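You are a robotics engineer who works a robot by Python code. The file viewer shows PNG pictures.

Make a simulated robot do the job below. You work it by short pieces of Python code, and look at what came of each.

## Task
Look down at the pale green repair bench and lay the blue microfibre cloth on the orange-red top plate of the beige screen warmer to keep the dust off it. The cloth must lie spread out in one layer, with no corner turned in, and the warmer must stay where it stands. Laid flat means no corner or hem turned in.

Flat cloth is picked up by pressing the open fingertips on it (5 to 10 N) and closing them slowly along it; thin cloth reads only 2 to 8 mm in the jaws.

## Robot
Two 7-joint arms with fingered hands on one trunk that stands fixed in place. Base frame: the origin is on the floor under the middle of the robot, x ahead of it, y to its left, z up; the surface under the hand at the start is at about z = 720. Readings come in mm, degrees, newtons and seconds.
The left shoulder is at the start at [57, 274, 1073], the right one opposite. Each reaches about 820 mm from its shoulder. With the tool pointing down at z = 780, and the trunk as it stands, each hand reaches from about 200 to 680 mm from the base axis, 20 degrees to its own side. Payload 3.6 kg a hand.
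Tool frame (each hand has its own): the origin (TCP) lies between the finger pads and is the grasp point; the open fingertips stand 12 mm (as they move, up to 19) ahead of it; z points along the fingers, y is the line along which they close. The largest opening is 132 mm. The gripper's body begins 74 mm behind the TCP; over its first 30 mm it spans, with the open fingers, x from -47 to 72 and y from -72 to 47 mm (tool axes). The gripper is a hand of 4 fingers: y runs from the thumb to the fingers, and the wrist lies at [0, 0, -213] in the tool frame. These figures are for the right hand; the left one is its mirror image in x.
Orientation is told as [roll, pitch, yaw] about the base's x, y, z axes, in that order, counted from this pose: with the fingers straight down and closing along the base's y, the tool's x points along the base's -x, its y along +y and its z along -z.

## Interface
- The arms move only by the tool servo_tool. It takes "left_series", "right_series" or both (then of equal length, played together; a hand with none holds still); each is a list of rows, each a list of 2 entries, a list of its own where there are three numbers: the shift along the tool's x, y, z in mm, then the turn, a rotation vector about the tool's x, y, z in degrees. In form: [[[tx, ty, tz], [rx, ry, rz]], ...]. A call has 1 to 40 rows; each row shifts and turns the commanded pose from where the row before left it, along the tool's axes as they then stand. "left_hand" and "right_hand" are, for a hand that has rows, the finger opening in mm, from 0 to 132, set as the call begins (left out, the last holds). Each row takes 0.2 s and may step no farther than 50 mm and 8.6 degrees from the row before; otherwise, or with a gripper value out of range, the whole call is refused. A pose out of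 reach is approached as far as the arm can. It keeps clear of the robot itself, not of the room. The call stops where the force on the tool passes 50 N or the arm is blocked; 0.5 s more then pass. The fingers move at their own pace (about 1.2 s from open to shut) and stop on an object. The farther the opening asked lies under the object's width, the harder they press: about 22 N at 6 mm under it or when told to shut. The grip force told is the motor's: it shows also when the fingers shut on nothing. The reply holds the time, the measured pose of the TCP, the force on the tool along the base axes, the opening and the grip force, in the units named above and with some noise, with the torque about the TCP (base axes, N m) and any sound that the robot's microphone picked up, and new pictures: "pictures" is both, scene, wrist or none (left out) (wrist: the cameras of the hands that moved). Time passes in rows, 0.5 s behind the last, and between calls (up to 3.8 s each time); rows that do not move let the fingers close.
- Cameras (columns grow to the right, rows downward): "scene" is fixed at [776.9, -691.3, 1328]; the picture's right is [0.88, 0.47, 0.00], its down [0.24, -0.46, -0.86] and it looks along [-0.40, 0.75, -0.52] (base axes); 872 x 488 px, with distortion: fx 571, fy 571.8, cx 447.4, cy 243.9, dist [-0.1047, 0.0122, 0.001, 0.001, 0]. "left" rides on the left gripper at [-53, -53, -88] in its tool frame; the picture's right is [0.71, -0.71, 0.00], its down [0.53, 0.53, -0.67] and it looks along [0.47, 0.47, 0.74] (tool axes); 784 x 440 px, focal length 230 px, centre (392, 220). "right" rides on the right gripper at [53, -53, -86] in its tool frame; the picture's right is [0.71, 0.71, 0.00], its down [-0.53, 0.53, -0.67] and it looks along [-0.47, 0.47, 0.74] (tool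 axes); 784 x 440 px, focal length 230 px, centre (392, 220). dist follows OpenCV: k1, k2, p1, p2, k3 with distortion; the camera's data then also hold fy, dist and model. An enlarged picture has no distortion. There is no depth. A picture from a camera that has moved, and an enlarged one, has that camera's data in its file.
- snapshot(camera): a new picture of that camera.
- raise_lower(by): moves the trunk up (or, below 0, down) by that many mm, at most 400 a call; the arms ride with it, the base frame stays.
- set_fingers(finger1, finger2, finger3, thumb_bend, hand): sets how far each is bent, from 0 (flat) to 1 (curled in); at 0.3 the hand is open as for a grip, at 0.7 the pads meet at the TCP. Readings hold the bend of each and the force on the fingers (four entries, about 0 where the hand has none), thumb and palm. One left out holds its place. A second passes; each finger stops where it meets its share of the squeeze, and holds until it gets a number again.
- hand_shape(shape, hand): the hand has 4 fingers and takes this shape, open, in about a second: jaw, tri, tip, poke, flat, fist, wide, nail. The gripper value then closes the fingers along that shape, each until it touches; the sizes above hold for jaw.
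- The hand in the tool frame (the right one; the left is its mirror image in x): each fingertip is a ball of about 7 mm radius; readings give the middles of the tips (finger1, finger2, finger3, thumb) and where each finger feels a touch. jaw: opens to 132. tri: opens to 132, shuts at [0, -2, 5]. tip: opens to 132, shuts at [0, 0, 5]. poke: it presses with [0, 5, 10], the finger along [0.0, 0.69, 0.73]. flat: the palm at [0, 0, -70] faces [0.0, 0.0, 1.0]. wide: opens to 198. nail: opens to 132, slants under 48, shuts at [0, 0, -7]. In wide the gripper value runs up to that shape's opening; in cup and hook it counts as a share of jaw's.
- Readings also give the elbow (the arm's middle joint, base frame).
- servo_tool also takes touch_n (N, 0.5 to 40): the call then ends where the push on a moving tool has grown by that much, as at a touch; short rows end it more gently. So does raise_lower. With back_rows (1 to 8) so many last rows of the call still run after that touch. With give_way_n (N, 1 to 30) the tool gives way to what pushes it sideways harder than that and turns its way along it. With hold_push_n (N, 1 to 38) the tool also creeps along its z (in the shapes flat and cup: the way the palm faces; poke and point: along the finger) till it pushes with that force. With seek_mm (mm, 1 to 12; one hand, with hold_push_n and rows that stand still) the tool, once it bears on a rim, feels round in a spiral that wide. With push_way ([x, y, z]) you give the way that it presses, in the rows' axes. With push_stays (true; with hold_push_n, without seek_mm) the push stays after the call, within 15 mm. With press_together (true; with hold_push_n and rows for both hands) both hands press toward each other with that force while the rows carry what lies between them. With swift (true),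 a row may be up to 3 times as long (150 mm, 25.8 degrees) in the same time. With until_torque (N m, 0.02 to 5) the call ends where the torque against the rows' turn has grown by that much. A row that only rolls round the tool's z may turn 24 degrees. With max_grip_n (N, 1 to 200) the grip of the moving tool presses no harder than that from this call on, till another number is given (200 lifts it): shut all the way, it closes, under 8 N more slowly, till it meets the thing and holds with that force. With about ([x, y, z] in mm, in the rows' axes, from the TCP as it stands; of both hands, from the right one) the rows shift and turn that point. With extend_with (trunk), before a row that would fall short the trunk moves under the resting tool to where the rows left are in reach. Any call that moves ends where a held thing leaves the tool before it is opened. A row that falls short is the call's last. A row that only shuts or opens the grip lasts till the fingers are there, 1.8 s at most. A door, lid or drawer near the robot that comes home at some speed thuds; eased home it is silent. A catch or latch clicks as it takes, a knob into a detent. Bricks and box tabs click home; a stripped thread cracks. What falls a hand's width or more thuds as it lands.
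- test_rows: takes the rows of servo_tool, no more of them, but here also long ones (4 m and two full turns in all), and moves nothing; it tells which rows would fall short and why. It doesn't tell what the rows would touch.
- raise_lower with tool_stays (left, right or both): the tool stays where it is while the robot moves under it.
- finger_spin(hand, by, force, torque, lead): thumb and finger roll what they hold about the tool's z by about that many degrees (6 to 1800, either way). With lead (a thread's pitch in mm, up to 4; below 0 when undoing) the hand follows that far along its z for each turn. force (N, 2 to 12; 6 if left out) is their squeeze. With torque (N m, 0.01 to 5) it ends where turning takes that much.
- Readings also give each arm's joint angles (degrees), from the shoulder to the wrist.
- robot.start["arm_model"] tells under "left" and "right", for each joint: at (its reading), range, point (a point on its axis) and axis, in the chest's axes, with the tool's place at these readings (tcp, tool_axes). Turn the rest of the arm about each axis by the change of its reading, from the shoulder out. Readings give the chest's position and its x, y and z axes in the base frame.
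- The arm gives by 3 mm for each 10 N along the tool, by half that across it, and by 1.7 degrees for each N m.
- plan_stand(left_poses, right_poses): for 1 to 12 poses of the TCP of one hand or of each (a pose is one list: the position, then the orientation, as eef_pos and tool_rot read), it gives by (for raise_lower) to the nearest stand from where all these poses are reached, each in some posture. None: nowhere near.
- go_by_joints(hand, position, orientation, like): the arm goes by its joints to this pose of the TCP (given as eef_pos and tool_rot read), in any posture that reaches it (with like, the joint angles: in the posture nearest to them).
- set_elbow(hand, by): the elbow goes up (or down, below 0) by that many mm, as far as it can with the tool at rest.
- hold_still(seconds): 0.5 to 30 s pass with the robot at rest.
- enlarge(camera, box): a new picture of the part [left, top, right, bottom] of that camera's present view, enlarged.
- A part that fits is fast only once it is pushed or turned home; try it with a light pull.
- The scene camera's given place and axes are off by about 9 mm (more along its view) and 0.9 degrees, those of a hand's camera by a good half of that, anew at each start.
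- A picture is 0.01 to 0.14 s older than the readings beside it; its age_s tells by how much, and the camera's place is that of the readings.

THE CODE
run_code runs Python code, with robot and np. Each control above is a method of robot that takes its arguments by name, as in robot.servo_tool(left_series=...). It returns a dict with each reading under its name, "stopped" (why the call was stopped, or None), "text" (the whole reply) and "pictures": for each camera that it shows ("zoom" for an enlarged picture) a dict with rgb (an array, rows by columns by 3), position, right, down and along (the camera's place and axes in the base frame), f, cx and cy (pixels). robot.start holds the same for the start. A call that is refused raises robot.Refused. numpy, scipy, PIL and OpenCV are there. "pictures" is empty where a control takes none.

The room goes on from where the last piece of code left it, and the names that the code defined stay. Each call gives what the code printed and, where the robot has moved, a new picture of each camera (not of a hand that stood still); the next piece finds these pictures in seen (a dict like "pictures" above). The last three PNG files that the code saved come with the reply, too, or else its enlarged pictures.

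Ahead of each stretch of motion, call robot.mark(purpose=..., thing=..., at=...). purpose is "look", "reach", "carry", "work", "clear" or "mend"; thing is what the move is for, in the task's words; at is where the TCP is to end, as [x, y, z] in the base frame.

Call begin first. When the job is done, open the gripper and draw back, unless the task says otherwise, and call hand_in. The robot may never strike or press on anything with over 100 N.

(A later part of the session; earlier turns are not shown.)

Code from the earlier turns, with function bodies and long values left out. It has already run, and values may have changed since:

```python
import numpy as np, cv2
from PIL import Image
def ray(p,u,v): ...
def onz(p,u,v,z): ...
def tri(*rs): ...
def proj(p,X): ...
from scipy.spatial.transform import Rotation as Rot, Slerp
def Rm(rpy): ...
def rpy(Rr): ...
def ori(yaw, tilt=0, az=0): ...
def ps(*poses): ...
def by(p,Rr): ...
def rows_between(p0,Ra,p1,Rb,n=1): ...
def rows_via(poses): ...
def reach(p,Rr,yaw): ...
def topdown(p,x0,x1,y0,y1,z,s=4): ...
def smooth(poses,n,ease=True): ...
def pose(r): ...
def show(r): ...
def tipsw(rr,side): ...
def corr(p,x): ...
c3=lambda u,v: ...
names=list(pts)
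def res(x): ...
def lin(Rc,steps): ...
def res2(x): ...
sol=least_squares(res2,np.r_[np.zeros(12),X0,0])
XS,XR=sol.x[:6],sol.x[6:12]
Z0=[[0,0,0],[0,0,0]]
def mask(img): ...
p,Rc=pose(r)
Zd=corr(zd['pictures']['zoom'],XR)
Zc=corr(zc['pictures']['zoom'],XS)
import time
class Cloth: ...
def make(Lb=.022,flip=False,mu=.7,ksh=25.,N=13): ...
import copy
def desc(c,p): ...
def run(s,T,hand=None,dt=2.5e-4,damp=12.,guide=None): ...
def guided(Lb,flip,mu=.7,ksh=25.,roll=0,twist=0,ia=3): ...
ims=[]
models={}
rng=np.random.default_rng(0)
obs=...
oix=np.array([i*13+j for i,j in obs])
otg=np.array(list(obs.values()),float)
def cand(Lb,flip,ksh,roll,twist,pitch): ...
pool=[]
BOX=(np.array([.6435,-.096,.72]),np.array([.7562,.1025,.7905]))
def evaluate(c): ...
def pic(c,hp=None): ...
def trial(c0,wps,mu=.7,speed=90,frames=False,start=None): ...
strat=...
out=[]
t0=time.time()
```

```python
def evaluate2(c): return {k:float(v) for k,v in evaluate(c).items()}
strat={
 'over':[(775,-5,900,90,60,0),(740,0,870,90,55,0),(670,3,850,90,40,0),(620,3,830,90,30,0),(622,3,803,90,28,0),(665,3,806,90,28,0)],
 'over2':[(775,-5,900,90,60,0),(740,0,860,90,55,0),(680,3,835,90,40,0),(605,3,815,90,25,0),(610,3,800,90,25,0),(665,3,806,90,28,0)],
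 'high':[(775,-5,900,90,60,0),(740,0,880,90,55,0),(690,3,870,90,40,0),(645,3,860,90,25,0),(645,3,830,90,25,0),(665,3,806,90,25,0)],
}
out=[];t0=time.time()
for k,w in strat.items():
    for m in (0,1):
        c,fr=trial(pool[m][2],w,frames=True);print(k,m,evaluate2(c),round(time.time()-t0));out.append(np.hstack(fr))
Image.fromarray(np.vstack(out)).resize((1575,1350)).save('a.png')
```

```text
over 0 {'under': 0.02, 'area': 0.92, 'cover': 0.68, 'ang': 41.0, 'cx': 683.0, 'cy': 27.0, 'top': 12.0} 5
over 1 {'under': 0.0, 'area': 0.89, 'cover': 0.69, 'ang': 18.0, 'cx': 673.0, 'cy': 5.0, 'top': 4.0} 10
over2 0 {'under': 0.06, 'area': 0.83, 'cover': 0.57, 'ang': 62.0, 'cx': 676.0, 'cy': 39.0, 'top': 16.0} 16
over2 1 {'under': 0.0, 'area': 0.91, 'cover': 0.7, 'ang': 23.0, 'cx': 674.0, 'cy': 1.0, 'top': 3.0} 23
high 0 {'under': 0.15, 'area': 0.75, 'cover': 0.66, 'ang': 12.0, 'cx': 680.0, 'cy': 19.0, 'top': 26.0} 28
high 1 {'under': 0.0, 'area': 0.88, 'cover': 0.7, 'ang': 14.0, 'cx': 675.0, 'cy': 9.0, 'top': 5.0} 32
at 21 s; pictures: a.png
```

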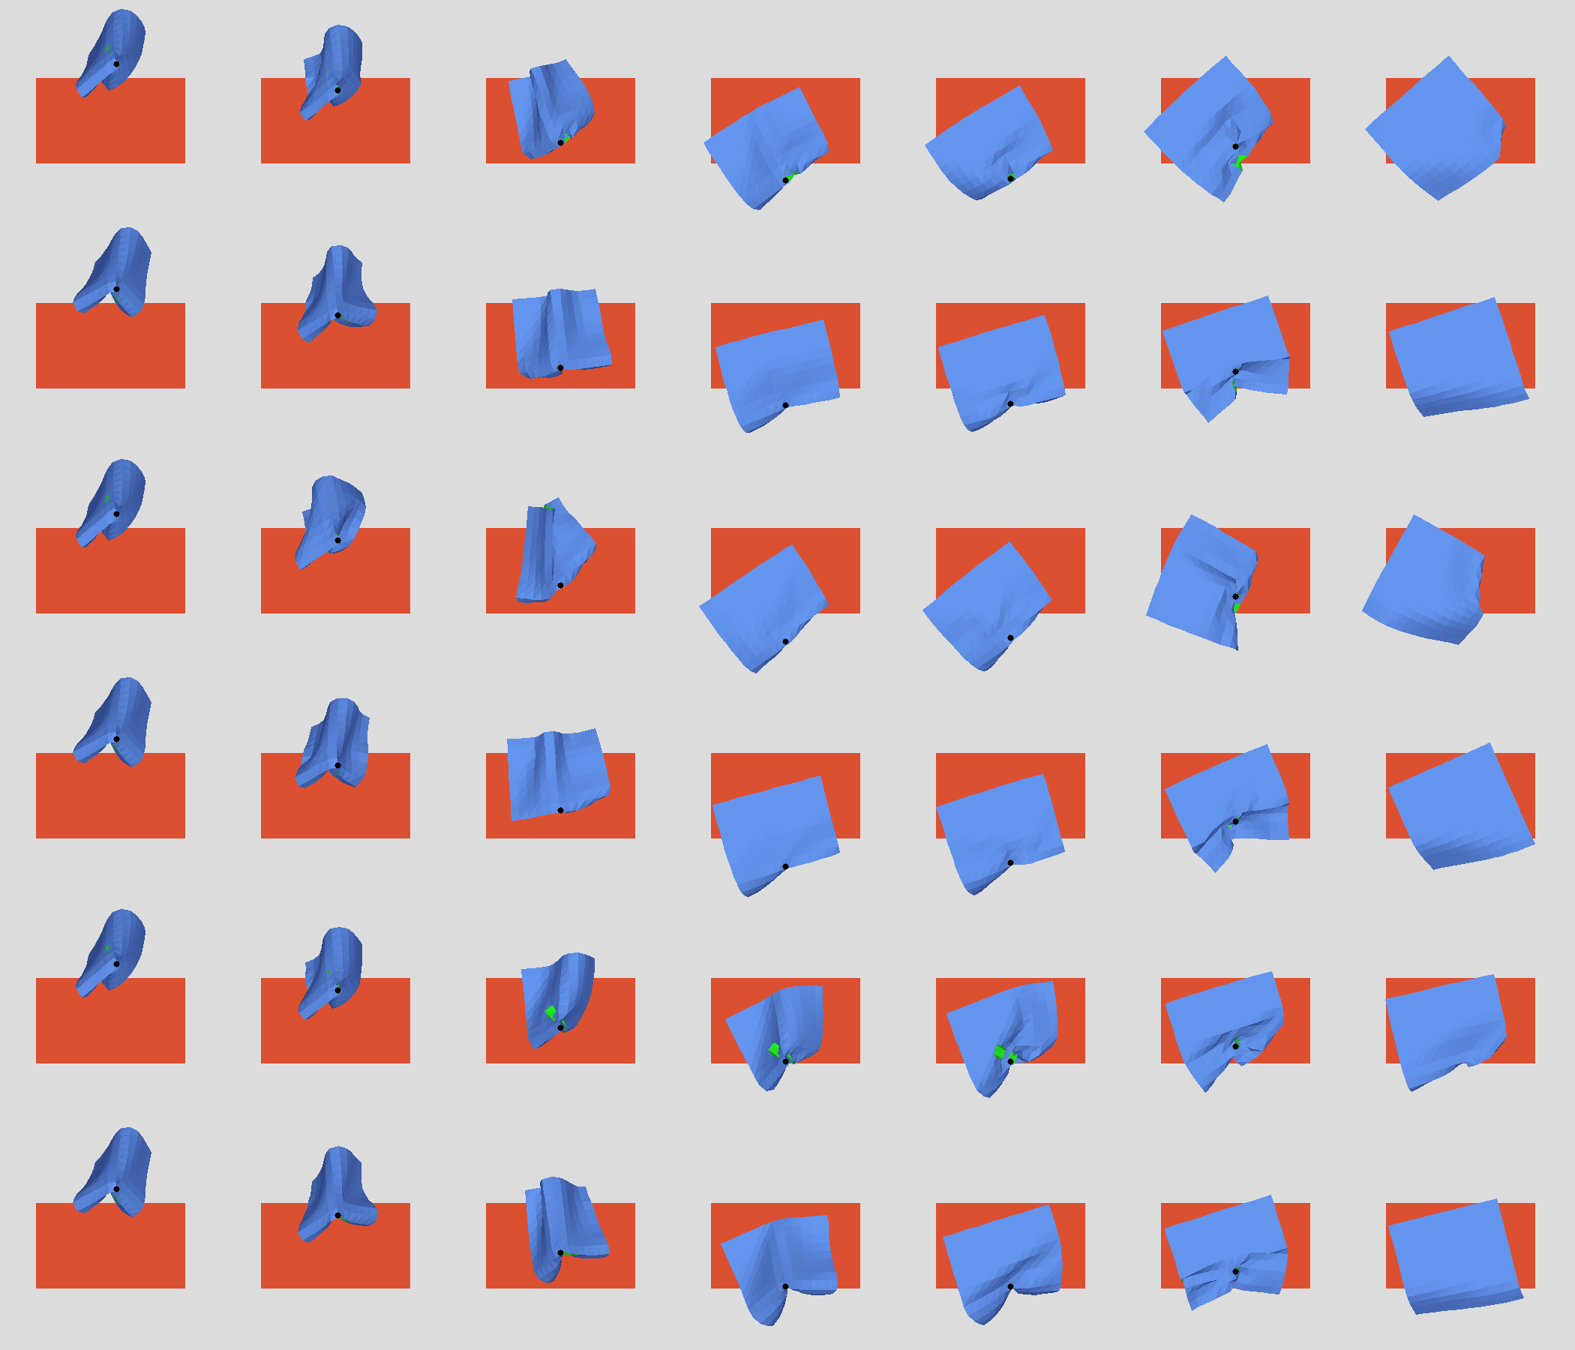

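```python
strat={
 'yaw70':[(775,-15,900,80,60,0),(740,-10,865,74,55,0),(675,0,840,70,40,0),(615,5,822,70,30,0),(618,5,803,72,28,0),(683,5,806,78,30,0)],
 'drift':[(775,-28,900,88,60,0),(740,-20,865,85,55,0),(675,5,840,80,40,0),(615,25,822,78,30,0),(618,22,803,78,28,0),(683,10,806,80,30,0)],
 'roll':[(775,-20,900,80,60,-10),(740,-15,865,80,55,-12),(675,0,840,80,40,-15),(615,10,822,78,30,-15),(618,10,803,78,28,-5),(683,8,806,80,30,0)],
}
out=[];t0=time.time()
for k,w in strat.items():
    row=[]
    for m,mu in ((0,.7),(1,1.),(3,.5),(6,.8),(7,.7)):
        c,fr=trial(pool[m][2],w,mu=mu,frames=True);print(k,m,evaluate2(c),round(time.time()-t0));row.append(np.vstack([fr[3],fr[-1]]))
    out.append(np.hstack(row))
Image.fromarray(np.vstack(out)).resize((1200,1440)).save('a.png')
```

```text
yaw70 0 {'under': 0.21, 'area': 0.73, 'cover': 0.53, 'ang': 41.0, 'cx': 716.0, 'cy': 33.0, 'top': 15.0} 4
yaw70 1 {'under': 0.25, 'area': 0.51, 'cover': 0.51, 'ang': 2.0, 'cx': 683.0, 'cy': 1.0, 'top': 34.0} 8
yaw70 3 {'under': 0.0, 'area': 0.91, 'cover': 0.72, 'ang': 8.0, 'cx': 721.0, 'cy': 11.0, 'top': 4.0} 12
yaw70 6 {'under': 0.0, 'area': 0.81, 'cover': 0.59, 'ang': -1.0, 'cx': 663.0, 'cy': 3.0, 'top': 5.0} 16
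yaw70 7 {'under': 0.0, 'area': 0.99, 'cover': 0.77, 'ang': 15.0, 'cx': 692.0, 'cy': 12.0, 'top': 1.0} 20
drift 0 {'under': 0.19, 'area': 0.74, 'cover': 0.55, 'ang': 51.0, 'cx': 708.0, 'cy': 37.0, 'top': 15.0} 24
drift 1 {'under': 0.15, 'area': 0.71, 'cover': 0.66, 'ang': -20.0, 'cx': 687.0, 'cy': 12.0, 'top': 23.0} 28
drift 3 {'under': 0.0, 'area': 0.96, 'cover': 0.73, 'ang': 15.0, 'cx': 718.0, 'cy': 18.0, 'top': 2.0} 33
drift 6 {'under': 0.0, 'area': 0.99, 'cover': 0.77, 'ang': 14.0, 'cx': 694.0, 'cy': 10.0, 'top': 1.0} 37
drift 7 {'under': 0.19, 'area': 0.77, 'cover': 0.69, 'ang': -24.0, 'cx': 697.0, 'cy': 9.0, 'top': 12.0} 41
roll 0 {'under': 0.04, 'area': 0.92, 'cover': 0.67, 'ang': 37.0, 'cx': 707.0, 'cy': 29.0, 'top': 13.0} 45
roll 1 {'under': 0.03, 'area': 0.63, 'cover': 0.54, 'ang': 0.0, 'cx': 661.0, 'cy': 7.0, 'top': 5.0} 49
roll 3 {'under': 0.0, 'area': 0.96, 'cover': 0.73, 'ang': 17.0, 'cx': 718.0, 'cy': 17.0, 'top': 2.0} 53
roll 6 {'under': 0.5, 'area': 0.51, 'cover': 0.51, 'ang': -2.0, 'cx': 703.0, 'cy': 5.0, 'top': 16.0} 57
roll 7 {'under': 0.0, 'area': 0.71, 'cover': 0.62, 'ang': 0.0, 'cx': 670.0, 'cy': 11.0, 'top': 5.0} 61
at 21 s; pictures: a.png
```

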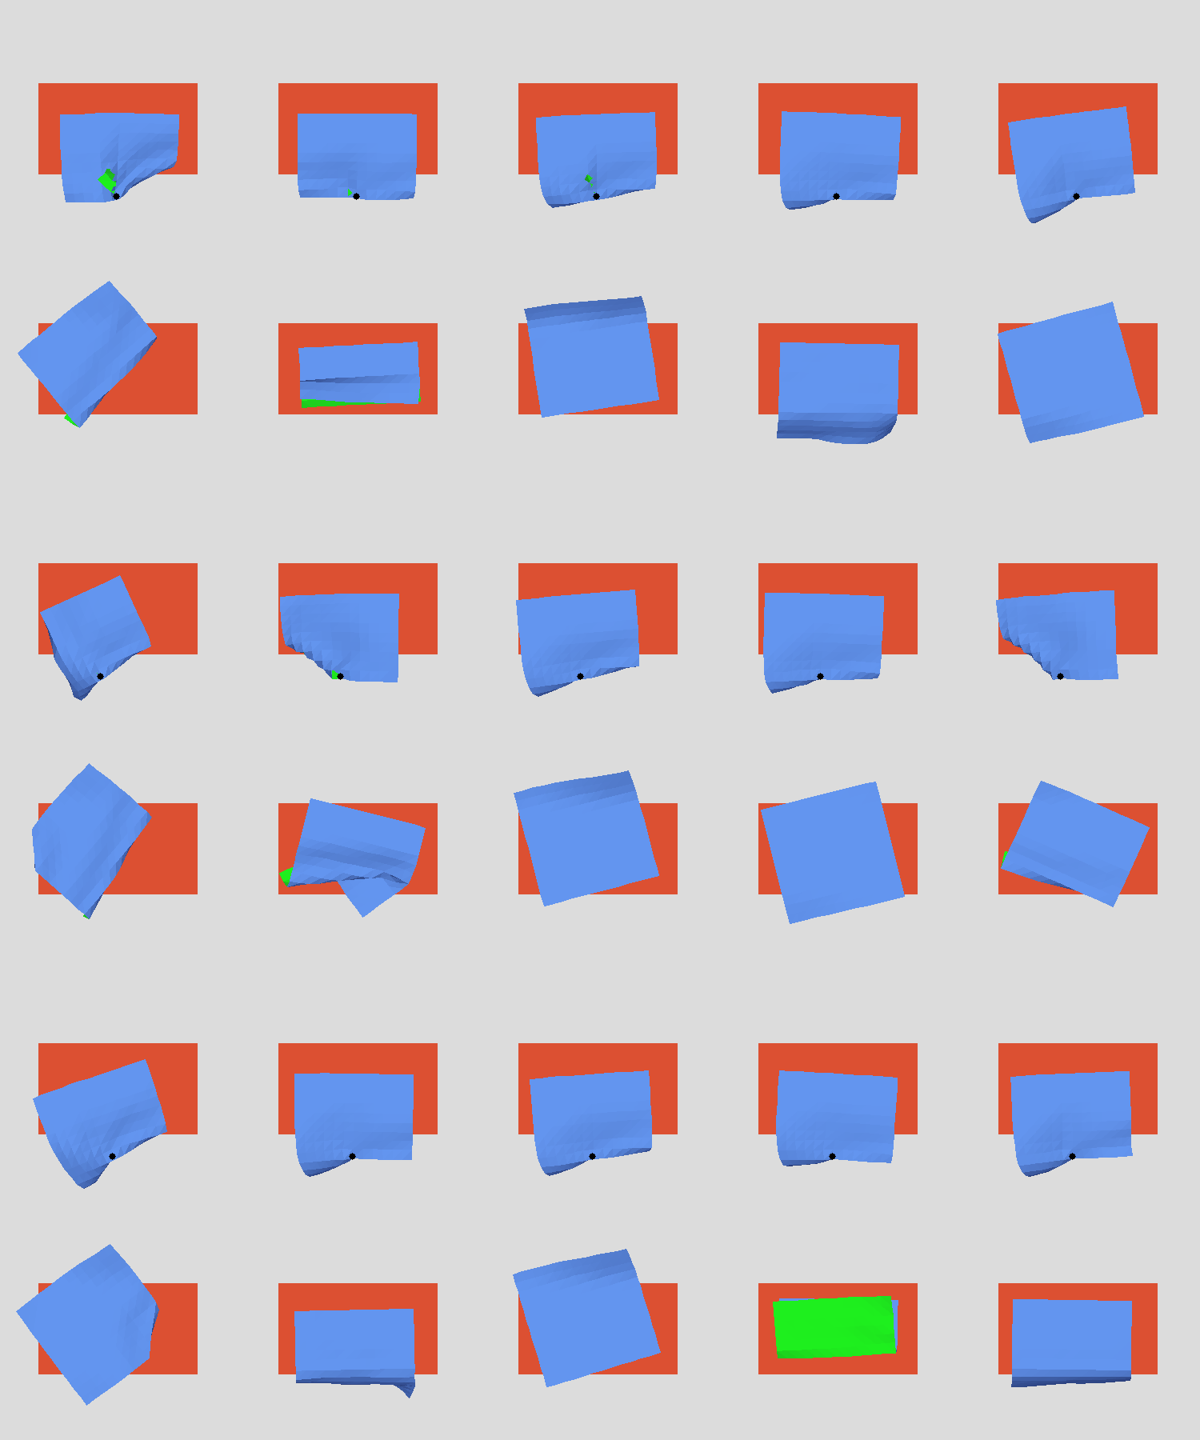

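```python
def W(w): return (np.array(w[:3],float),ori(*w[3:]))
wA=[(772,-18,898,83,63,-2),(740,-12,863,80,55,-8),(695,-3,842,77,44,-12)]
p_h,R_h=p.copy(),Rc.copy()
rows=smooth([(p,Rc)]+[W(w) for w in wA],18)
tt=robot.test_rows(right_series=rows)['text'];print(tt)
if tt.startswith('every'):
    robot.mark(purpose='carry',thing='blue microfibre cloth',at=list(wA[-1][:3]))
    r=robot.servo_tool(right_series=rows)
    show(r)
    za=robot.enlarge(camera='scene',box=[540,240,740,420])
    zb=robot.enlarge(camera='right',box=[200,0,620,340])
```

```text
every row is in reach
right fingertips at the last pose, as now bent (base frame): [[681.0, -76.0, 837.0], [693.0, 0.0, 832.0], [714.0, 73.0, 839.0], [702.0, -3.0, 840.0]]
stopped None t 25.5
  eef_pos [696.2, -1.5, 841.3]
  tool_rot [-44.2, -0.8, 77.4]
  wrist_force [-0.1, 1.1, -0.3]
  wrist_torque [0.01, -0.01, 0.03]
  grip_width 0.0
  grip_force 14.0
  finger forces [0.0, 0.0, 0.0, 0.0, 0.0, 0.0]
  fingertips [[76.3, -0.3, 3.8], [-0.1, 7.4, 5.5], [-75.6, -0.3, 4.2], [0.5, -4.8, 5.9]]
  joint angles [87.6, 3.4, -64.2, 40.7, 33.5, -71.4, -107.0]
  elbow [355.1, -182.3, 1010.2]
at 26 s; pictures: scene, right, 380_zoom.png, 381_zoom.png
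```

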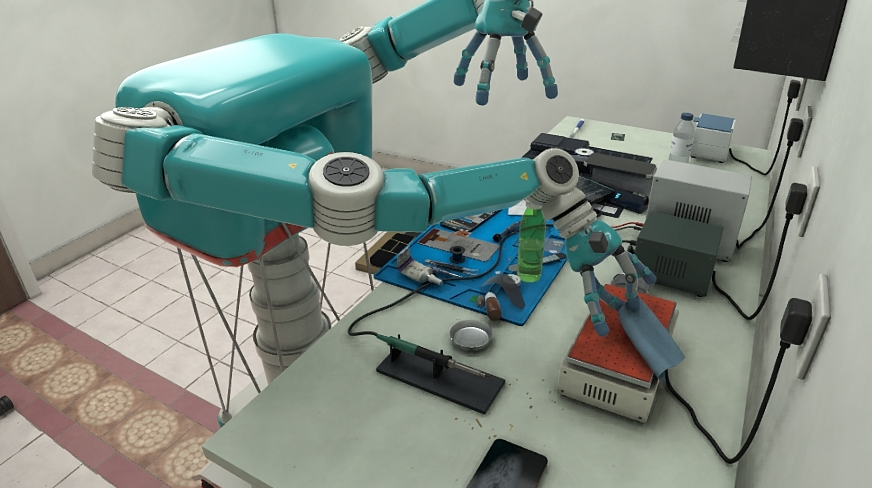

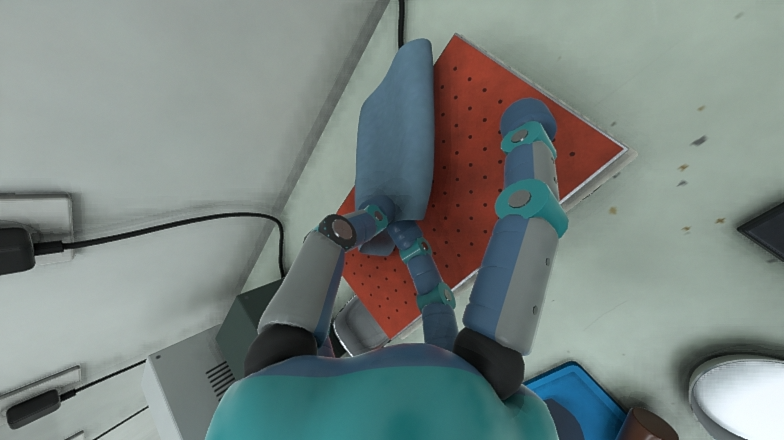

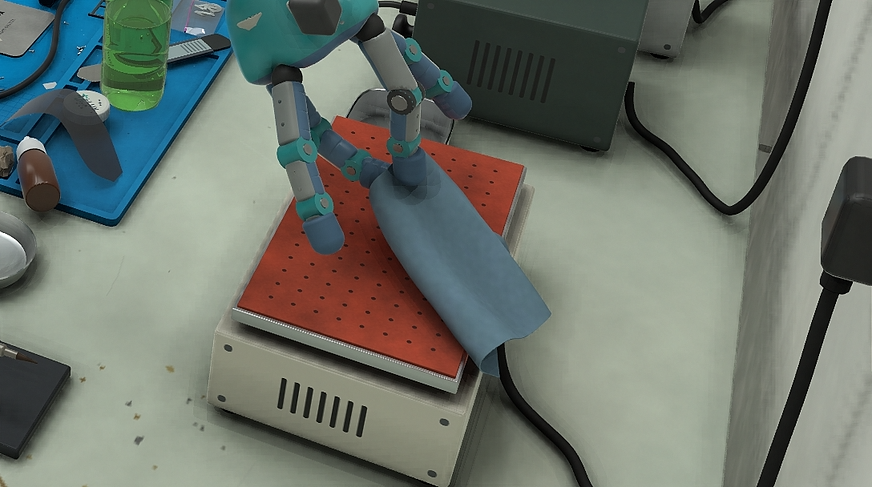

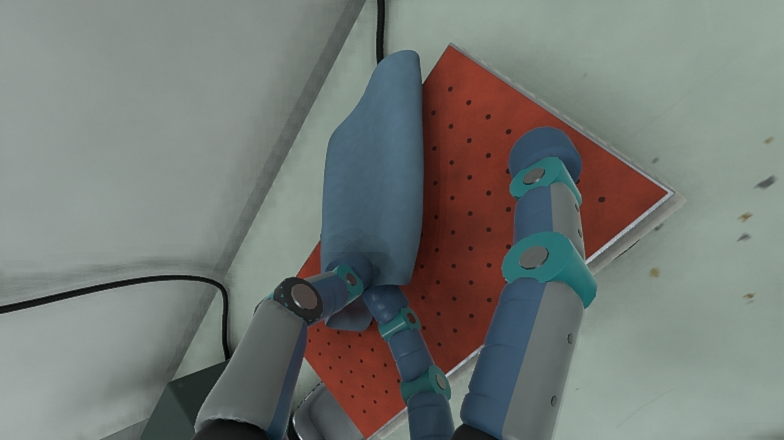

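```python
zc=robot.enlarge(camera='scene',box=[595,285,705,390])
zd=robot.enlarge(camera='right',box=[320,150,470,280])
ze=robot.enlarge(camera='right',box=[320,20,470,170])
zl=robot.snapshot(camera='left')
Zc2=corr(zc['pictures']['zoom'],XS);Zd2=corr(zd['pictures']['zoom'],XR);Ze2=corr(ze['pictures']['zoom'],XR)
Za2=corr(za['pictures']['zoom'],XS);Zb2=corr(zb['pictures']['zoom'],XR)
Image.fromarray(Zc2['rgb']).save('a.png');Image.fromarray(Zd2['rgb']).save('b.png');Image.fromarray(Ze2['rgb']).save('c.png')
p,Rc=pose(r)
for a_,b_ in [((551,315),(330,135)),((484,358),(412,52)),((372,190),(412,283)),((420,148),(328,325))]:
    x,e=tri(ray(Za2,*a_),ray(Zb2,*b_));print(a_,x,x-p,np.round(e,1))
```

```text
(551, 315) [789.9 -29.3 794.3] [ 93.7 -27.8 -47. ] [0.8 0.8]
(484, 358) [765.2 -85.8 801.7] [ 69.  -84.3 -39.6] [0.7 0.7]
(372, 190) [686.1 -11.2 826.6] [-10.1  -9.7 -14.7] [2.6 2.6]
(420, 148) [702.5  37.6 828.3] [  6.3  39.1 -13. ] [1.3 1.3]
at 28 s; pictures: a.png, b.png, c.png
```

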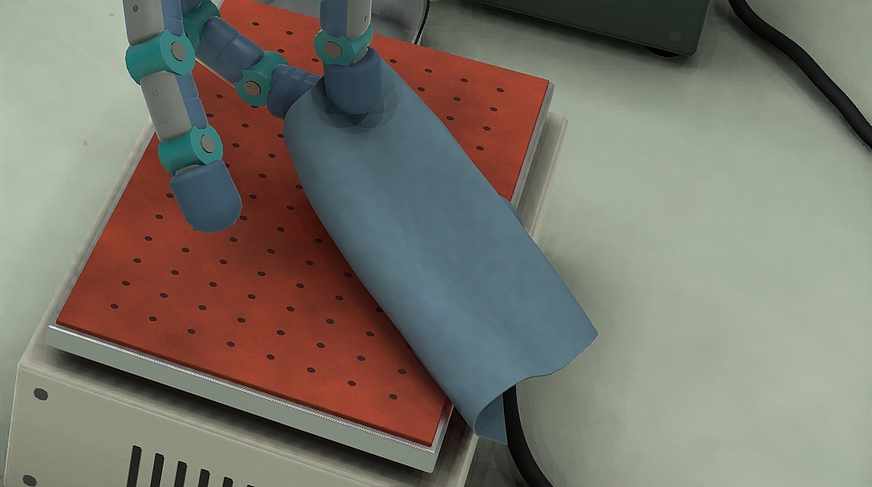

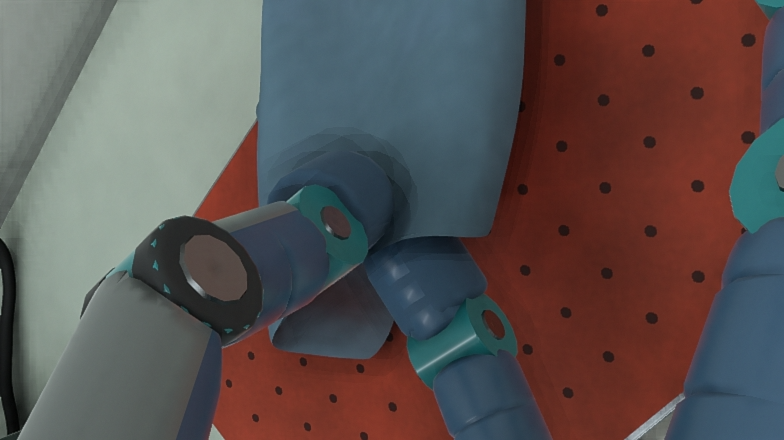

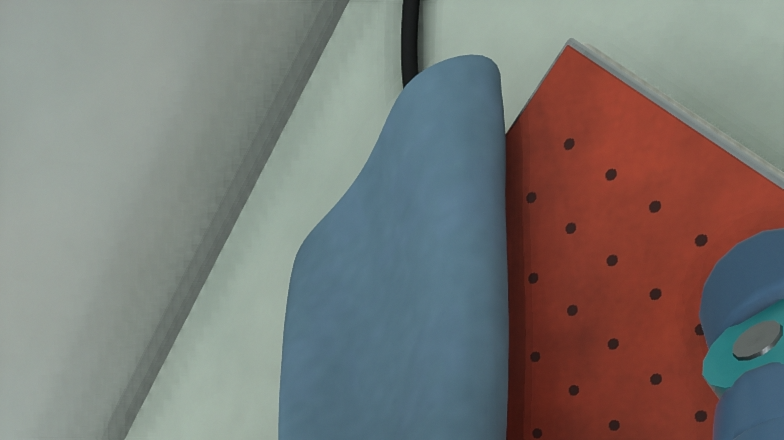

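```python
def fingers(w,side=76.):
    P=[]
    for sg in (1,-1):
        a=np.array([0,sg*(7+w/2),5.]);b=np.array([0,sg*(38+.33*w),-25-.12*w]);c_=np.array([0,sg*33,-75.])
        P+=[a+(b-a)*t for t in (0,.2,.4,.6,.8,1)]+[b+(c_-b)*t for t in (.3,.6,.9)]
        a=np.array([sg*side,0,4.]);b=np.array([sg*33,0,-75.])
        P+=[a+(b-a)*t for t in (0,.12,.24,.36,.5,.65,.8)]
    return np.array(P)/1000
def run(s,T,hand=None,dt=2.5e-4,damp=12.,guide=None,opening=None):
    from scipy.spatial.distance import cdist
    ns=int(T/dt);fi=[]
    for it in range(ns):
        X,V=s.X,s.V
        if it%40==0:
            i,j=np.nonzero(np.triu((cdist(X,X)<s.h*1.1)&s.far))
            if hand is not None:
                t0_,t1_=it/ns,min(1,(it+40)/ns)
                pa,Ra=hand(t0_);pb,Rb=hand(t1_)
                if len(s.pin): ta=pa/1000+s.loc@Ra.T;tb=pb/1000+s.loc@Rb.T
                if opening is not None:
                    fa=pa/1000+fingers(opening(t0_))@Ra.T;fb=pb/1000+fingers(opening(t1_))@Rb.T
                    M=cdist(X,fa)<.016
                    if opening(t0_)<8: M[s.nearpin]=False
                    fi,fj=np.nonzero(M)
        a=(it%40+1)/40
        d=s.D@X;l=np.sqrt((d*d).sum(1))
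        F=-(s.DT@(d*(s.k*(l-s.L0)/l)[:,None]))-s.Q@X
        F[:,2]-=s.m*9.81
        if guide is not None: F[guide[0]]+=guide[2]*(guide[1]-X[guide[0]])
        if len(i):
            dd=X[i]-X[j];ll=np.sqrt((dd*dd).sum(1))+1e-9
            f=dd*(np.maximum(0,.72*s.h-ll)*6/ll)[:,None]
            np.add.at(F,i,f);np.add.at(F,j,-f)
        if len(fi):
            dd=X[fi]-(fa[fj]*(1-a)+fb[fj]*a);ll=np.sqrt((dd*dd).sum(1))+1e-9
            np.add.at(F,fi,dd*(np.maximum(0,.0105-ll)*10/ll)[:,None])
        if s.box is not None:
            Y=s.Sm@X
            if s.anch is None: s.anch=Y.copy()
            c=np.minimum(np.maximum(Y,s.box[0]),s.box[1]);dd=Y-c;ll=np.sqrt((dd*dd).sum(1))
            act=np.nonzero(ll<.0035)[0];an=Y.copy()
            if len(act):
                nn=dd[act]/(ll[act,None]+1e-12);nn[ll[act]<1e-9]=[0,0,1]
                fn=(.0035-ll[act])*25
                t=Y[act]-s.anch[act];t-=nn*(t*nn).sum(1)[:,None];tl=np.sqrt((t*t).sum(1))+1e-12
                t*=np.minimum(1,s.mu*fn/(15*tl))[:,None]
                an[act]-=t;FY=np.zeros_like(Y);FY[act]=nn*fn[:,None]-15*t;F+=s.ST@FY
            s.anch=an
        V+=dt*(F/s.mi[:,None]-damp*V);X+=dt*V
        if hand is not None and len(s.pin):
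            X[s.pin]=ta*(1-a)+tb*a;V[s.pin]=0
Cloth.run=run
def clone(c0,mu=None):
    c=copy.copy(c0);c.X=c0.X.copy();c.V=c0.V*0;c.box=BOX;c.anch=None
    if mu: c.mu=mu
    c.nearpin=np.nonzero(np.linalg.norm(c.uv-c.uv[3*13+6],axis=1)<1.5*c.h)[0]
    return c
def play(c,a,wps,speed=90,fr=None,op=(0,0)):
    for w in wps:
        b=W(w);sl=Slerp([0,1],Rot.from_matrix([a[1],b[1]]))
        T=max(np.linalg.norm(b[0]-a[0]),2*np.degrees(Rot.from_matrix(a[1].T@b[1]).magnitude()))/speed
        if op[0]!=op[1]: T=max(T,.4)
        c.run(max(.04,round(T/.01)*.01)+1e-6,hand=lambda t:(a[0]*(1-t)+b[0]*t,sl(min(t,1)).as_matrix()),damp=10,opening=lambda t:op[0]*(1-t)+op[1]*t)
        a=b;op=(op[1],op[1])
        if fr is not None: fr.append(pic(c,a[0]))
    return a
out=[];now=[];t0=time.time()
for m in (0,1,2,3,6,7):
    row=[]
    for mu in (.7,1.0,1.4,2.0):
        c=clone(pool[m][2],mu);a_=play(c,(p_h,R_h),wA,speed=45);now.append((m,mu,c));row.append(pic(c,a_[0]))
    out.append(np.vstack(row))
print(time.time()-t0)
Image.fromarray(np.hstack(out)).resize((1500,1000)).save('a.png')
```

```text
68.47392392158508
at 28 s; pictures: a.png
```

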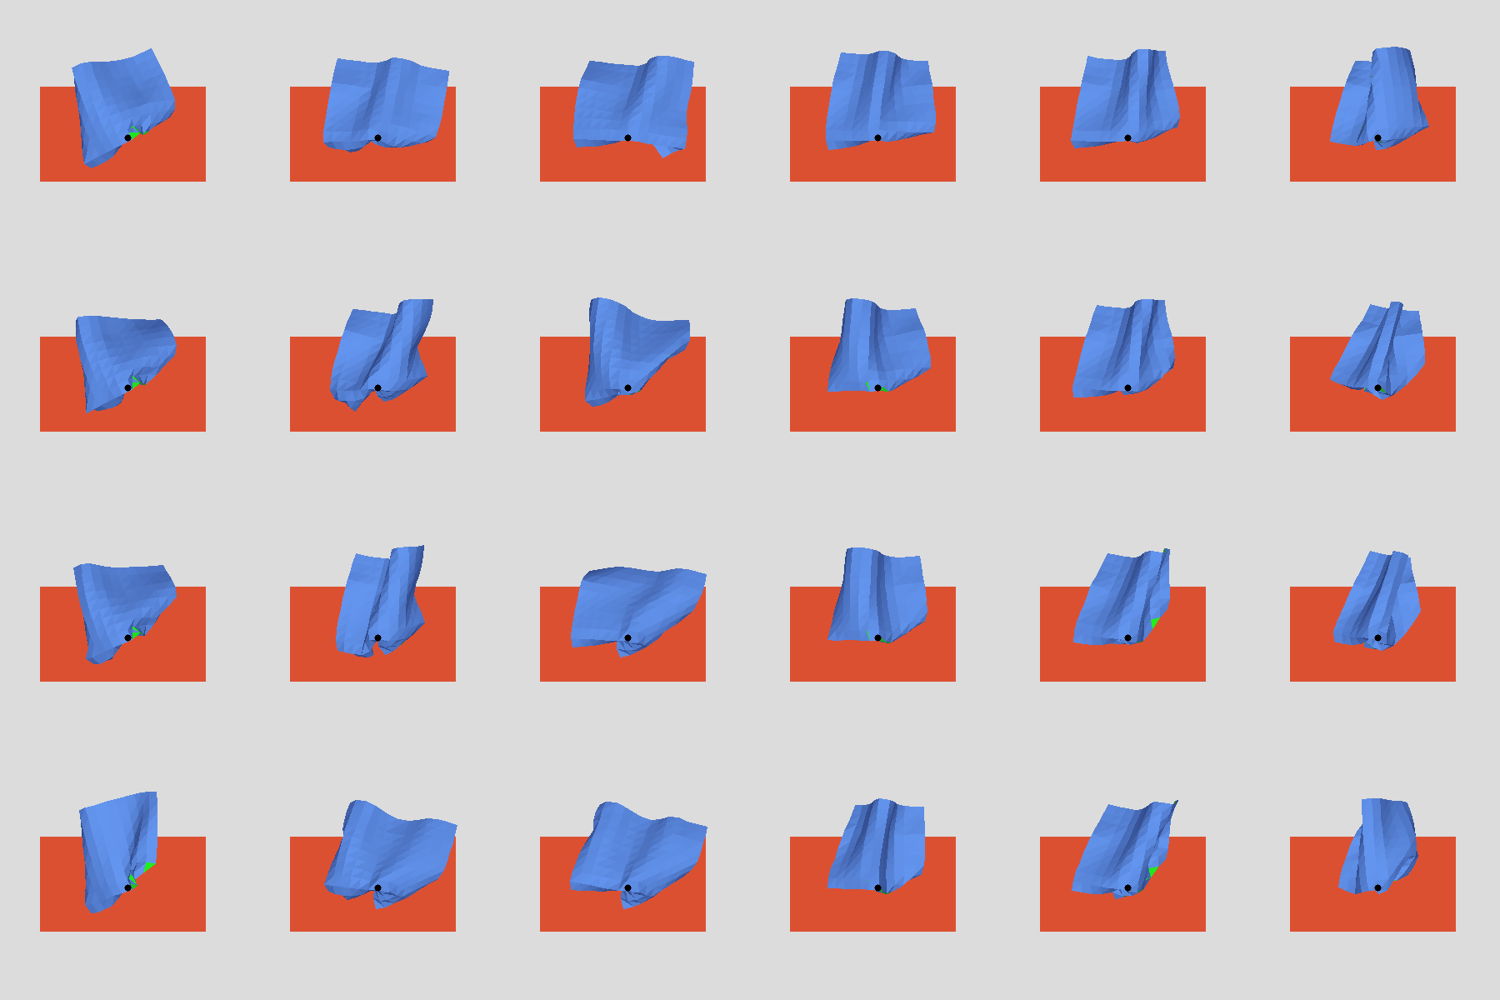

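```python
def finish(c,a,w,fr,back=(-25,0,45)):
    c.pin=np.zeros(0,int)
    a=play(c,a,[w],op=(8,50))
    fr.append(pic(c,a[0]))
    w2=tuple(np.array(w[:3])+back)+tuple(w[3:]);w3=tuple(np.array(w[:3])+2*np.array(back))+tuple(w[3:])
    play(c,a,[w2,w3],op=(50,50));c.run(.6,damp=10);fr.append(pic(c))
def pic(c,hp=None):
    im=np.full((300,260,3),220,'u1');X=c.X*1000
    f=lambda x:np.c_[130-x[:,1],830-x[:,0]].round().astype('i4')
    cv2.rectangle(im,(130-102,830-756),(130+96,830-643),(220,80,50),-1)
    T=c.T[np.argsort(X[c.T][:,:,2].mean(1))]
    for t in T:
        n=np.cross(X[t[1]]-X[t[0]],X[t[2]]-X[t[0]]);n/=np.linalg.norm(n)
        col=(int(40+60*n[2]),int(60+90*n[2]),int(120+120*n[2])) if n[2]>0 else (30,int(90-130*n[2]),60)
        cv2.fillConvexPoly(im,f(X[t]),col)
    if hp is not None: cv2.circle(im,tuple(int(a) for a in f(np.array([hp]))[0]),4,(0,0,0),-1)
    return im
pre=[(690,0,935,90,40,0),(600,3,925,90,15,0)]
hang=[]
for m in (0,1,3,6,7):
    c=clone(pool[m][2]);a_=play(c,(p_h,R_h),pre,speed=150);hang.append((c,a_));print(desc(c,a_[0]))
fw=[(610,3,875,90,15,0),(650,3,848,90,22,0),(695,3,832,90,35,0),(732,3,826,90,46,0)]
out=[]
for (c0,a0),mu in zip(hang,(.7,1,1.4,.6,1.)):
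    c=clone(c0,mu);fr=[pic(c,a0[0])];a_=play(c,a0,fw,speed=70,fr=fr);finish(c,a_,fw[-1],fr);print(evaluate2(c));out.append(np.hstack(fr))
Image.fromarray(np.vstack(out)).resize((1456,1200)).save('a.png')
```

```text
nearR [ 29.5 -20.5 -76.1] ridgeR [ 21.8 -49.4 -55.4] farR [ 92.   -3.2 -94.9] farM [ 69.5  50.7 -66. ] farL [  21.7   41.7 -121.4] ridgeL [-45.    2.5 -60.6] nearL [-19.2   0.3 -82.7]
nearR [-14.1 -55.5 -61.1] ridgeR [ -3.7 -69.4 -29.8] farR [  56.4  -40.2 -112.7] farM [ 64.5  24.3 -84.3] farL [   5.9   34.3 -125.5] ridgeL [-58.4  21.8 -37.4] nearL [-57.3  -5.  -56.8]
nearR [-12.8 -37.7 -74.6] ridgeR [ -8.3 -60.  -46.9] farR [  68.1  -29.2 -109.6] farM [ 74.5  29.3 -72.9] farL [  20.3   41.9 -120.2] ridgeL [-52.3  30.1 -40.5] nearL [-49.    7.6 -64.4]
nearR [-18.2 -48.3 -66.4] ridgeR [-12.7 -65.7 -35.4] farR [  59.9  -46.5 -107.9] farM [ 71.6  16.2 -80. ] farL [  17.2   41.4 -122.3] ridgeL [-50.   40.2 -35.8] nearL [-54.8  17.4 -59. ]
nearR [ -6.5 -57.  -61.7] ridgeR [  2.9 -69.3 -29.7] farR [  54.1  -32.8 -116.8] farM [ 61.1  30.  -85.2] farL [   4.5   26.7 -128.8] ridgeL [-58.7   1.8 -43.9] nearL [-45.7 -20.5 -65.4]
{'under': 0.5, 'area': 0.37, 'cover': 0.37, 'ang': 125.0, 'cx': 700.0, 'cy': 15.0, 'top': 24.0}
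{'under': 1.0, 'area': 0.88, 'cover': 0.64, 'ang': 37.0, 'cx': 732.0, 'cy': 15.0, 'top': 3.0}
{'under': 1.0, 'area': 0.87, 'cover': 0.61, 'ang': 35.0, 'cx': 735.0, 'cy': 15.0, 'top': 4.0}
{'under': 0.73, 'area': 0.67, 'cover': 0.57, 'ang': -6.0, 'cx': 735.0, 'cy': 16.0, 'top': 3.0}
{'under': 0.52, 'area': 0.43, 'cover': 0.41, 'ang': 136.0, 'cx': 705.0, 'cy': -3.0, 'top': 34.0}
at 28 s; pictures: a.png
```

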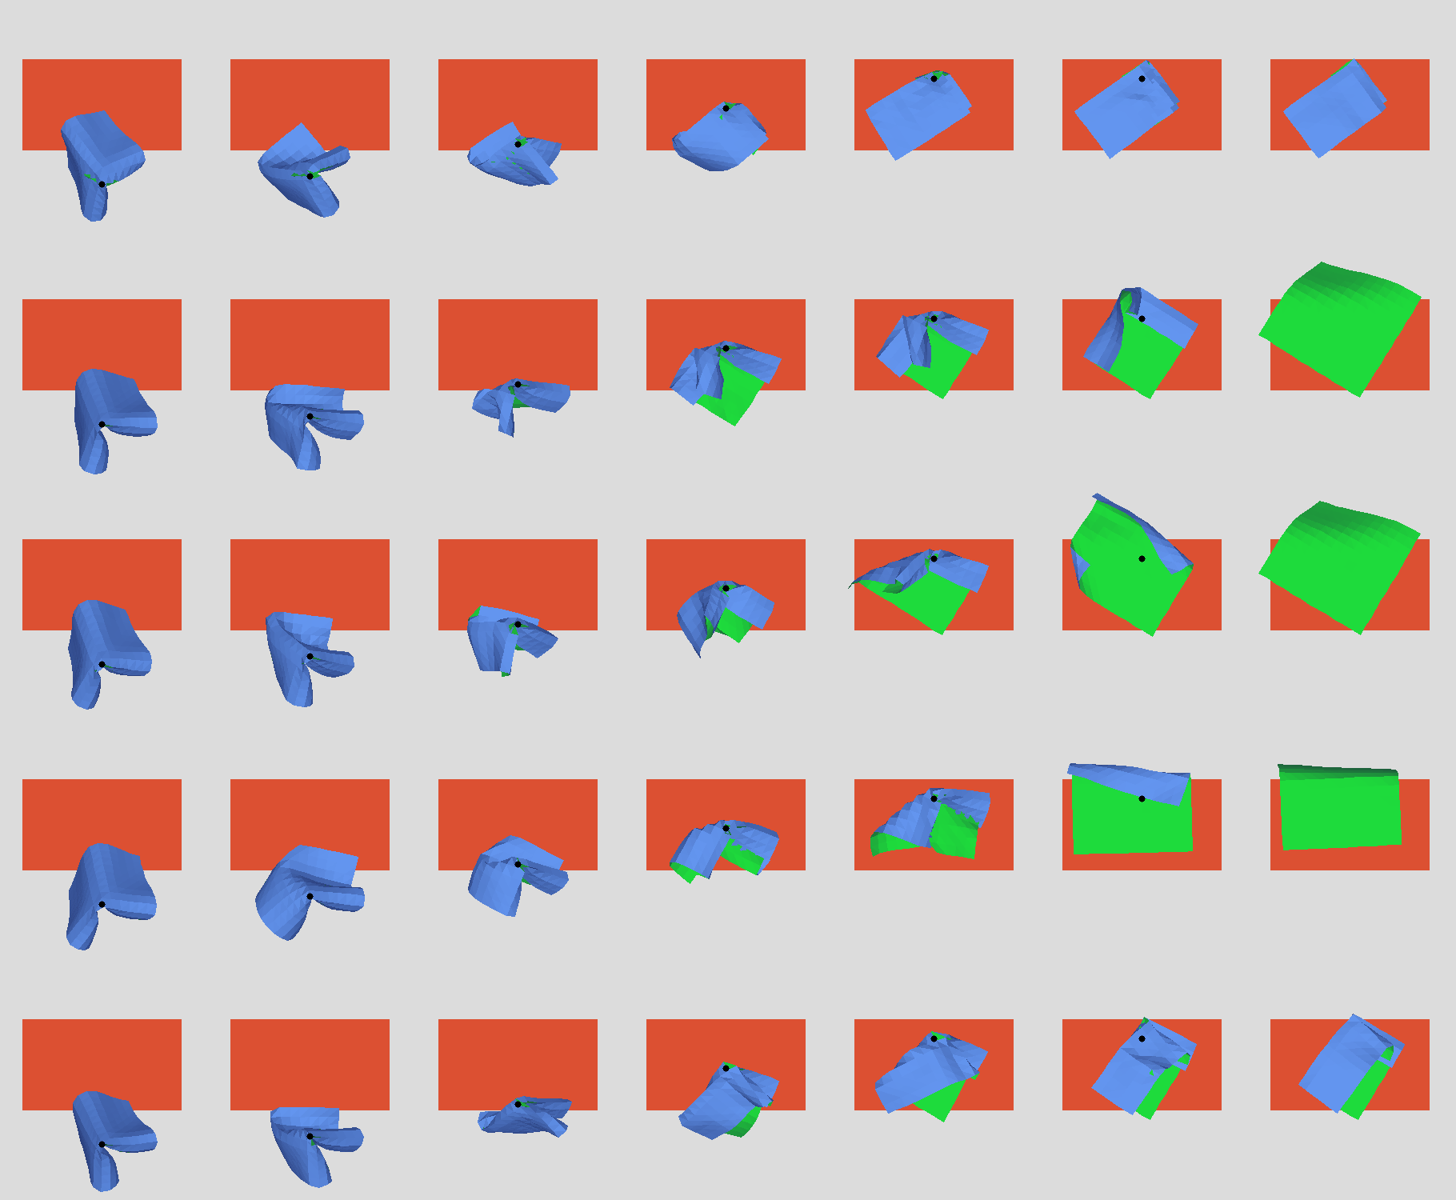

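```python
pl_=(np.array(r['left_eef_pos'],float),Rm(r['left_tool_rot']))
rowsR=smooth([(p,Rc),W((668,-2,888,82,36,-5)),W((590,0,920,88,16,0))],20)
rowsL=smooth([pl_,(np.array([430,215,1105.]),ori(-100))],17)+[Z0]*3
tt=robot.test_rows(right_series=rowsR,left_series=rowsL)['text'];print(tt)
if tt.startswith('every'):
    robot.mark(purpose='mend',thing='blue microfibre cloth',at=[590,0,920])
    r=robot.servo_tool(right_series=rowsR,left_series=rowsL)
    show(r)
```

```text
every row is in reach
left fingertips at the last pose, as now bent (base frame): [[416.0, 143.0, 1102.0], [501.0, 202.0, 1102.0], [441.0, 286.0, 1102.0], [357.0, 227.0, 1102.0]]
right fingertips at the last pose, as now bent (base frame): [[587.0, -75.0, 915.0], [584.0, 1.0, 913.0], [593.0, 76.0, 917.0], [595.0, 0.0, 915.0]]
stopped None t 33.5
  eef_pos [588.5, 0.4, 919.7]
  tool_rot [-15.9, -0.6, 87.9]
  wrist_force [1.0, -0.1, -0.6]
  wrist_torque [0.0, 0.0, -0.01]
  grip_width 0.0
  grip_force 14.3
  finger forces [0.0, 0.0, 0.1, 0.1, 0.0, 0.1]
  fingertips [[76.3, -0.3, 3.8], [0.6, 9.0, 4.7], [-75.6, -0.3, 4.2], [0.5, -4.8, 5.9]]
  joint angles [91.8, 13.5, -51.8, 59.2, 61.3, -97.8, -120.3]
  elbow [367.5, -227.7, 1055.9]
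at 33 s; pictures: scene, right, left
```

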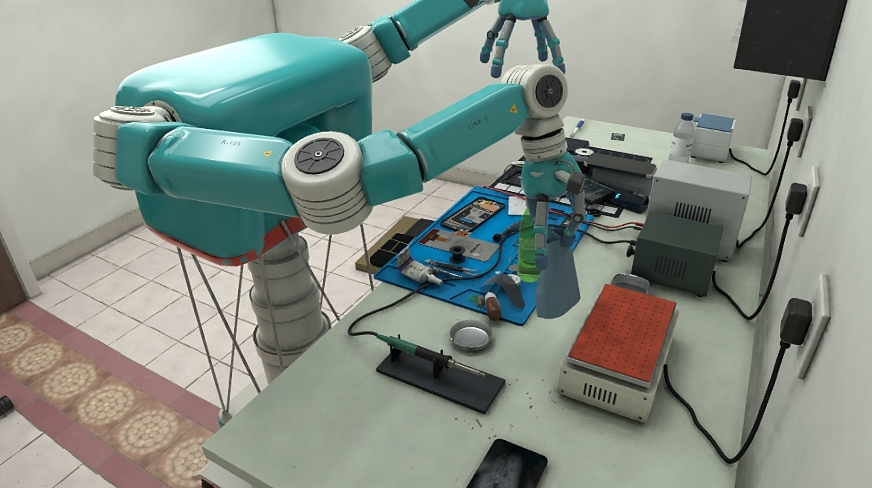

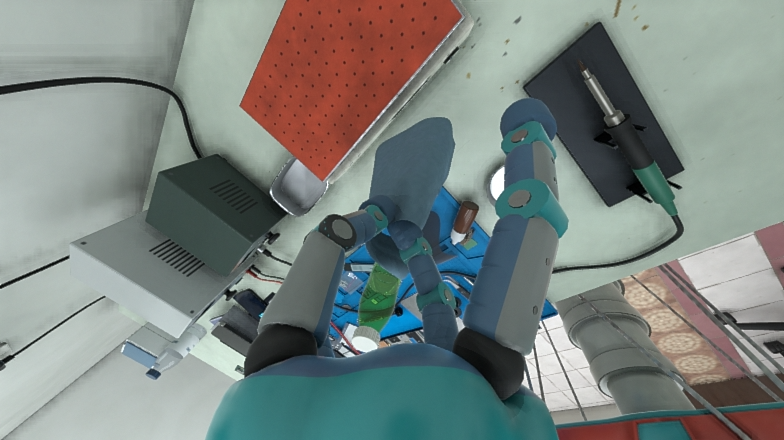

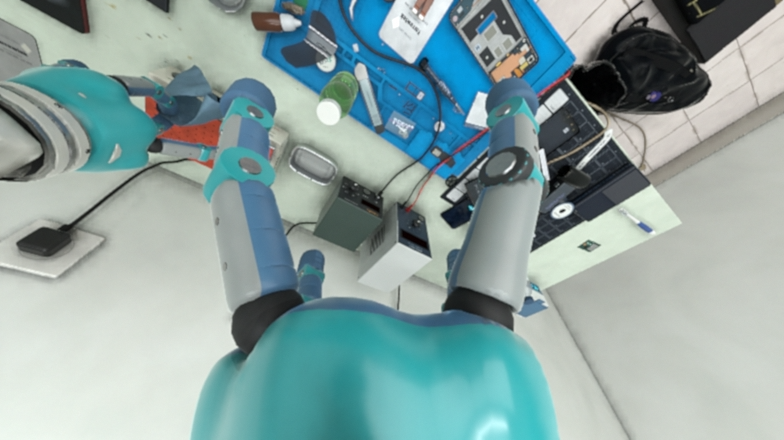

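```python
zs=robot.enlarge(camera='scene',box=[495,205,635,335])['pictures']['zoom']
zr=robot.enlarge(camera='right',box=[320,105,500,290])['pictures']['zoom']
zl=robot.enlarge(camera='left',box=[120,45,250,170])['pictures']['zoom']
Hs,Hr,Hl=corr(zs,XS),corr(zr,XR),zl
Image.fromarray(Hs['rgb']).save('a.png');Image.fromarray(Hr['rgb']).save('b.png');Image.fromarray(Hl['rgb']).save('c.png')
p,Rc=pose(r)
for t in tipsw(r,'right'): print(proj(Hs,t),proj(Hr,t),proj(Hl,t))
```

```text
[347.5 226.8] [653.2  25.6] [-5.6 72.6]
[400.7 133.1] [370.9 281.3] [315.4 214. ]
[488.9  47.9] [167.3 398.6] [555.8 373.8]
[434.7 135.9] [330.  247.8] [306.8 251.7]
at 35 s; pictures: a.png, b.png, c.png
```

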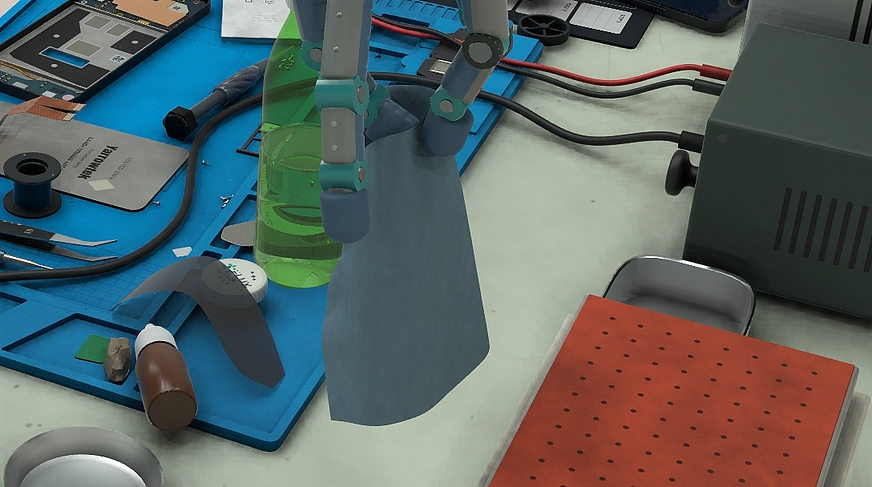

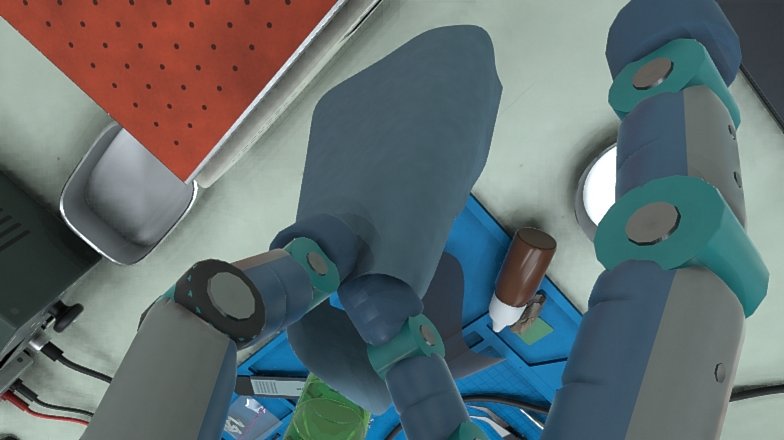

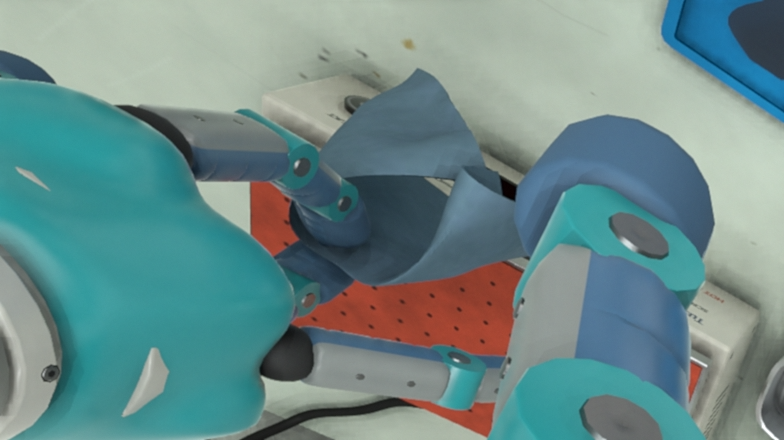

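```python
Ln=seen['left']
for nm,a_,b_,c_ in [('farR',(331,419),(502,88),(420,69)),('bulge',(489,350),(318,100),None),('hemR',(400,423),(478,26),None),('ridgeL',(425,88),(300,345),(385,284))]:
    x,e=tri(ray(Hs,*a_),ray(Hr,*b_));print(nm,x-p,np.round(e,1),proj(Hl,x))
    if c_: x,e=tri(ray(Hs,*a_),ray(Hr,*b_),ray(Hl,*c_));print('   3v',x-p,np.round(e,1))
for nm,uv in [('nearR?',(455,179)),('nearL?',(463,167)),('x',(500,178)),('r-edge',(485,165)),('rfold',(325,150)),('lfold',(385,284)),('farL?',(520,215))]:
    o,d=ray(Hl,*uv);oc=o-p;out=[]
    for Ld in (60,75,85,105,128):
        b_=oc@d;disc=b_*b_-(oc@oc-Ld*Ld)
        if disc>0: out.append(oc+d*(-b_+np.sqrt(disc)))
    print(nm,out)
print(proj(Hl,sol.x[12+3*names.index('P0'):15+3*names.index('P0')]))
```

```text
farR [ -13.9  -39.4 -122.5] [0.9 0.9] [411.8  56.4]
   3v [ -13.   -38.2 -122.8] [0.6 2.3 2.8]
bulge [  34.    12.3 -106.1] [0.9 0.9] [510.6 246.9]
hemR [  13.8  -47.5 -107.9] [3.7 3.7] [359.3 115. ]
ridgeL [-5.8 21.5  2.7] [0.2 0.2] [372.6 268.2]
   3v [-5.  23.6  2.2] [1.3 1.9 3.2]
nearR? [array([-13.7,  11.7, -57.2]), array([ -2.6,   3.3, -74.9]), array([  3.7,  -1.5, -84.9]), array([  15.3,  -10.3, -103.4]), array([  27.8,  -19.8, -123.4])]
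nearL? [array([-22.1,  15.3, -53.6]), array([ -9.6,   5.6, -74.2]), array([ -3.1,   0.6, -84.9]), array([   8.7,   -8.5, -104.3]), array([  21.3,  -18.3, -124.9])]
x [array([-15.6,  19.5, -70.7]), array([ -8. ,  13.9, -83.5]), array([   4.7,    4.7, -104.8]), array([  17.8,   -4.9, -126.7])]
r-edge [array([-16.7,  13.6, -71.9]), array([ -9.4,   8.1, -84.1]), array([   2.9,   -1.4, -105. ]), array([  15.7,  -11.1, -126.5])]
rfold [array([  0.5, -26.4, -53.9]), array([  8.9, -33.8, -66.3]), array([ 14.4, -38.6, -74.4]), array([ 25., -48., -90.]), array([  36.9,  -58.5, -107.7])]
lfold [array([ 37.7,  -1.2, -46.7]), array([ 46.9,  -7.3, -58.1]), array([ 52.9, -11.2, -65.6]), array([ 64.9, -19.1, -80.3]), array([ 78.5, -28.1, -97.2])]
farL? [array([ -6.5,  28.8, -68.9]), array([  1.5,  23.6, -81.6]), array([  14.8,   14.9, -102.9]), array([  28.4,    5.9, -124.7])]
[247.6 119.7]
at 35 s; pictures: none, as the robot has not moved
```

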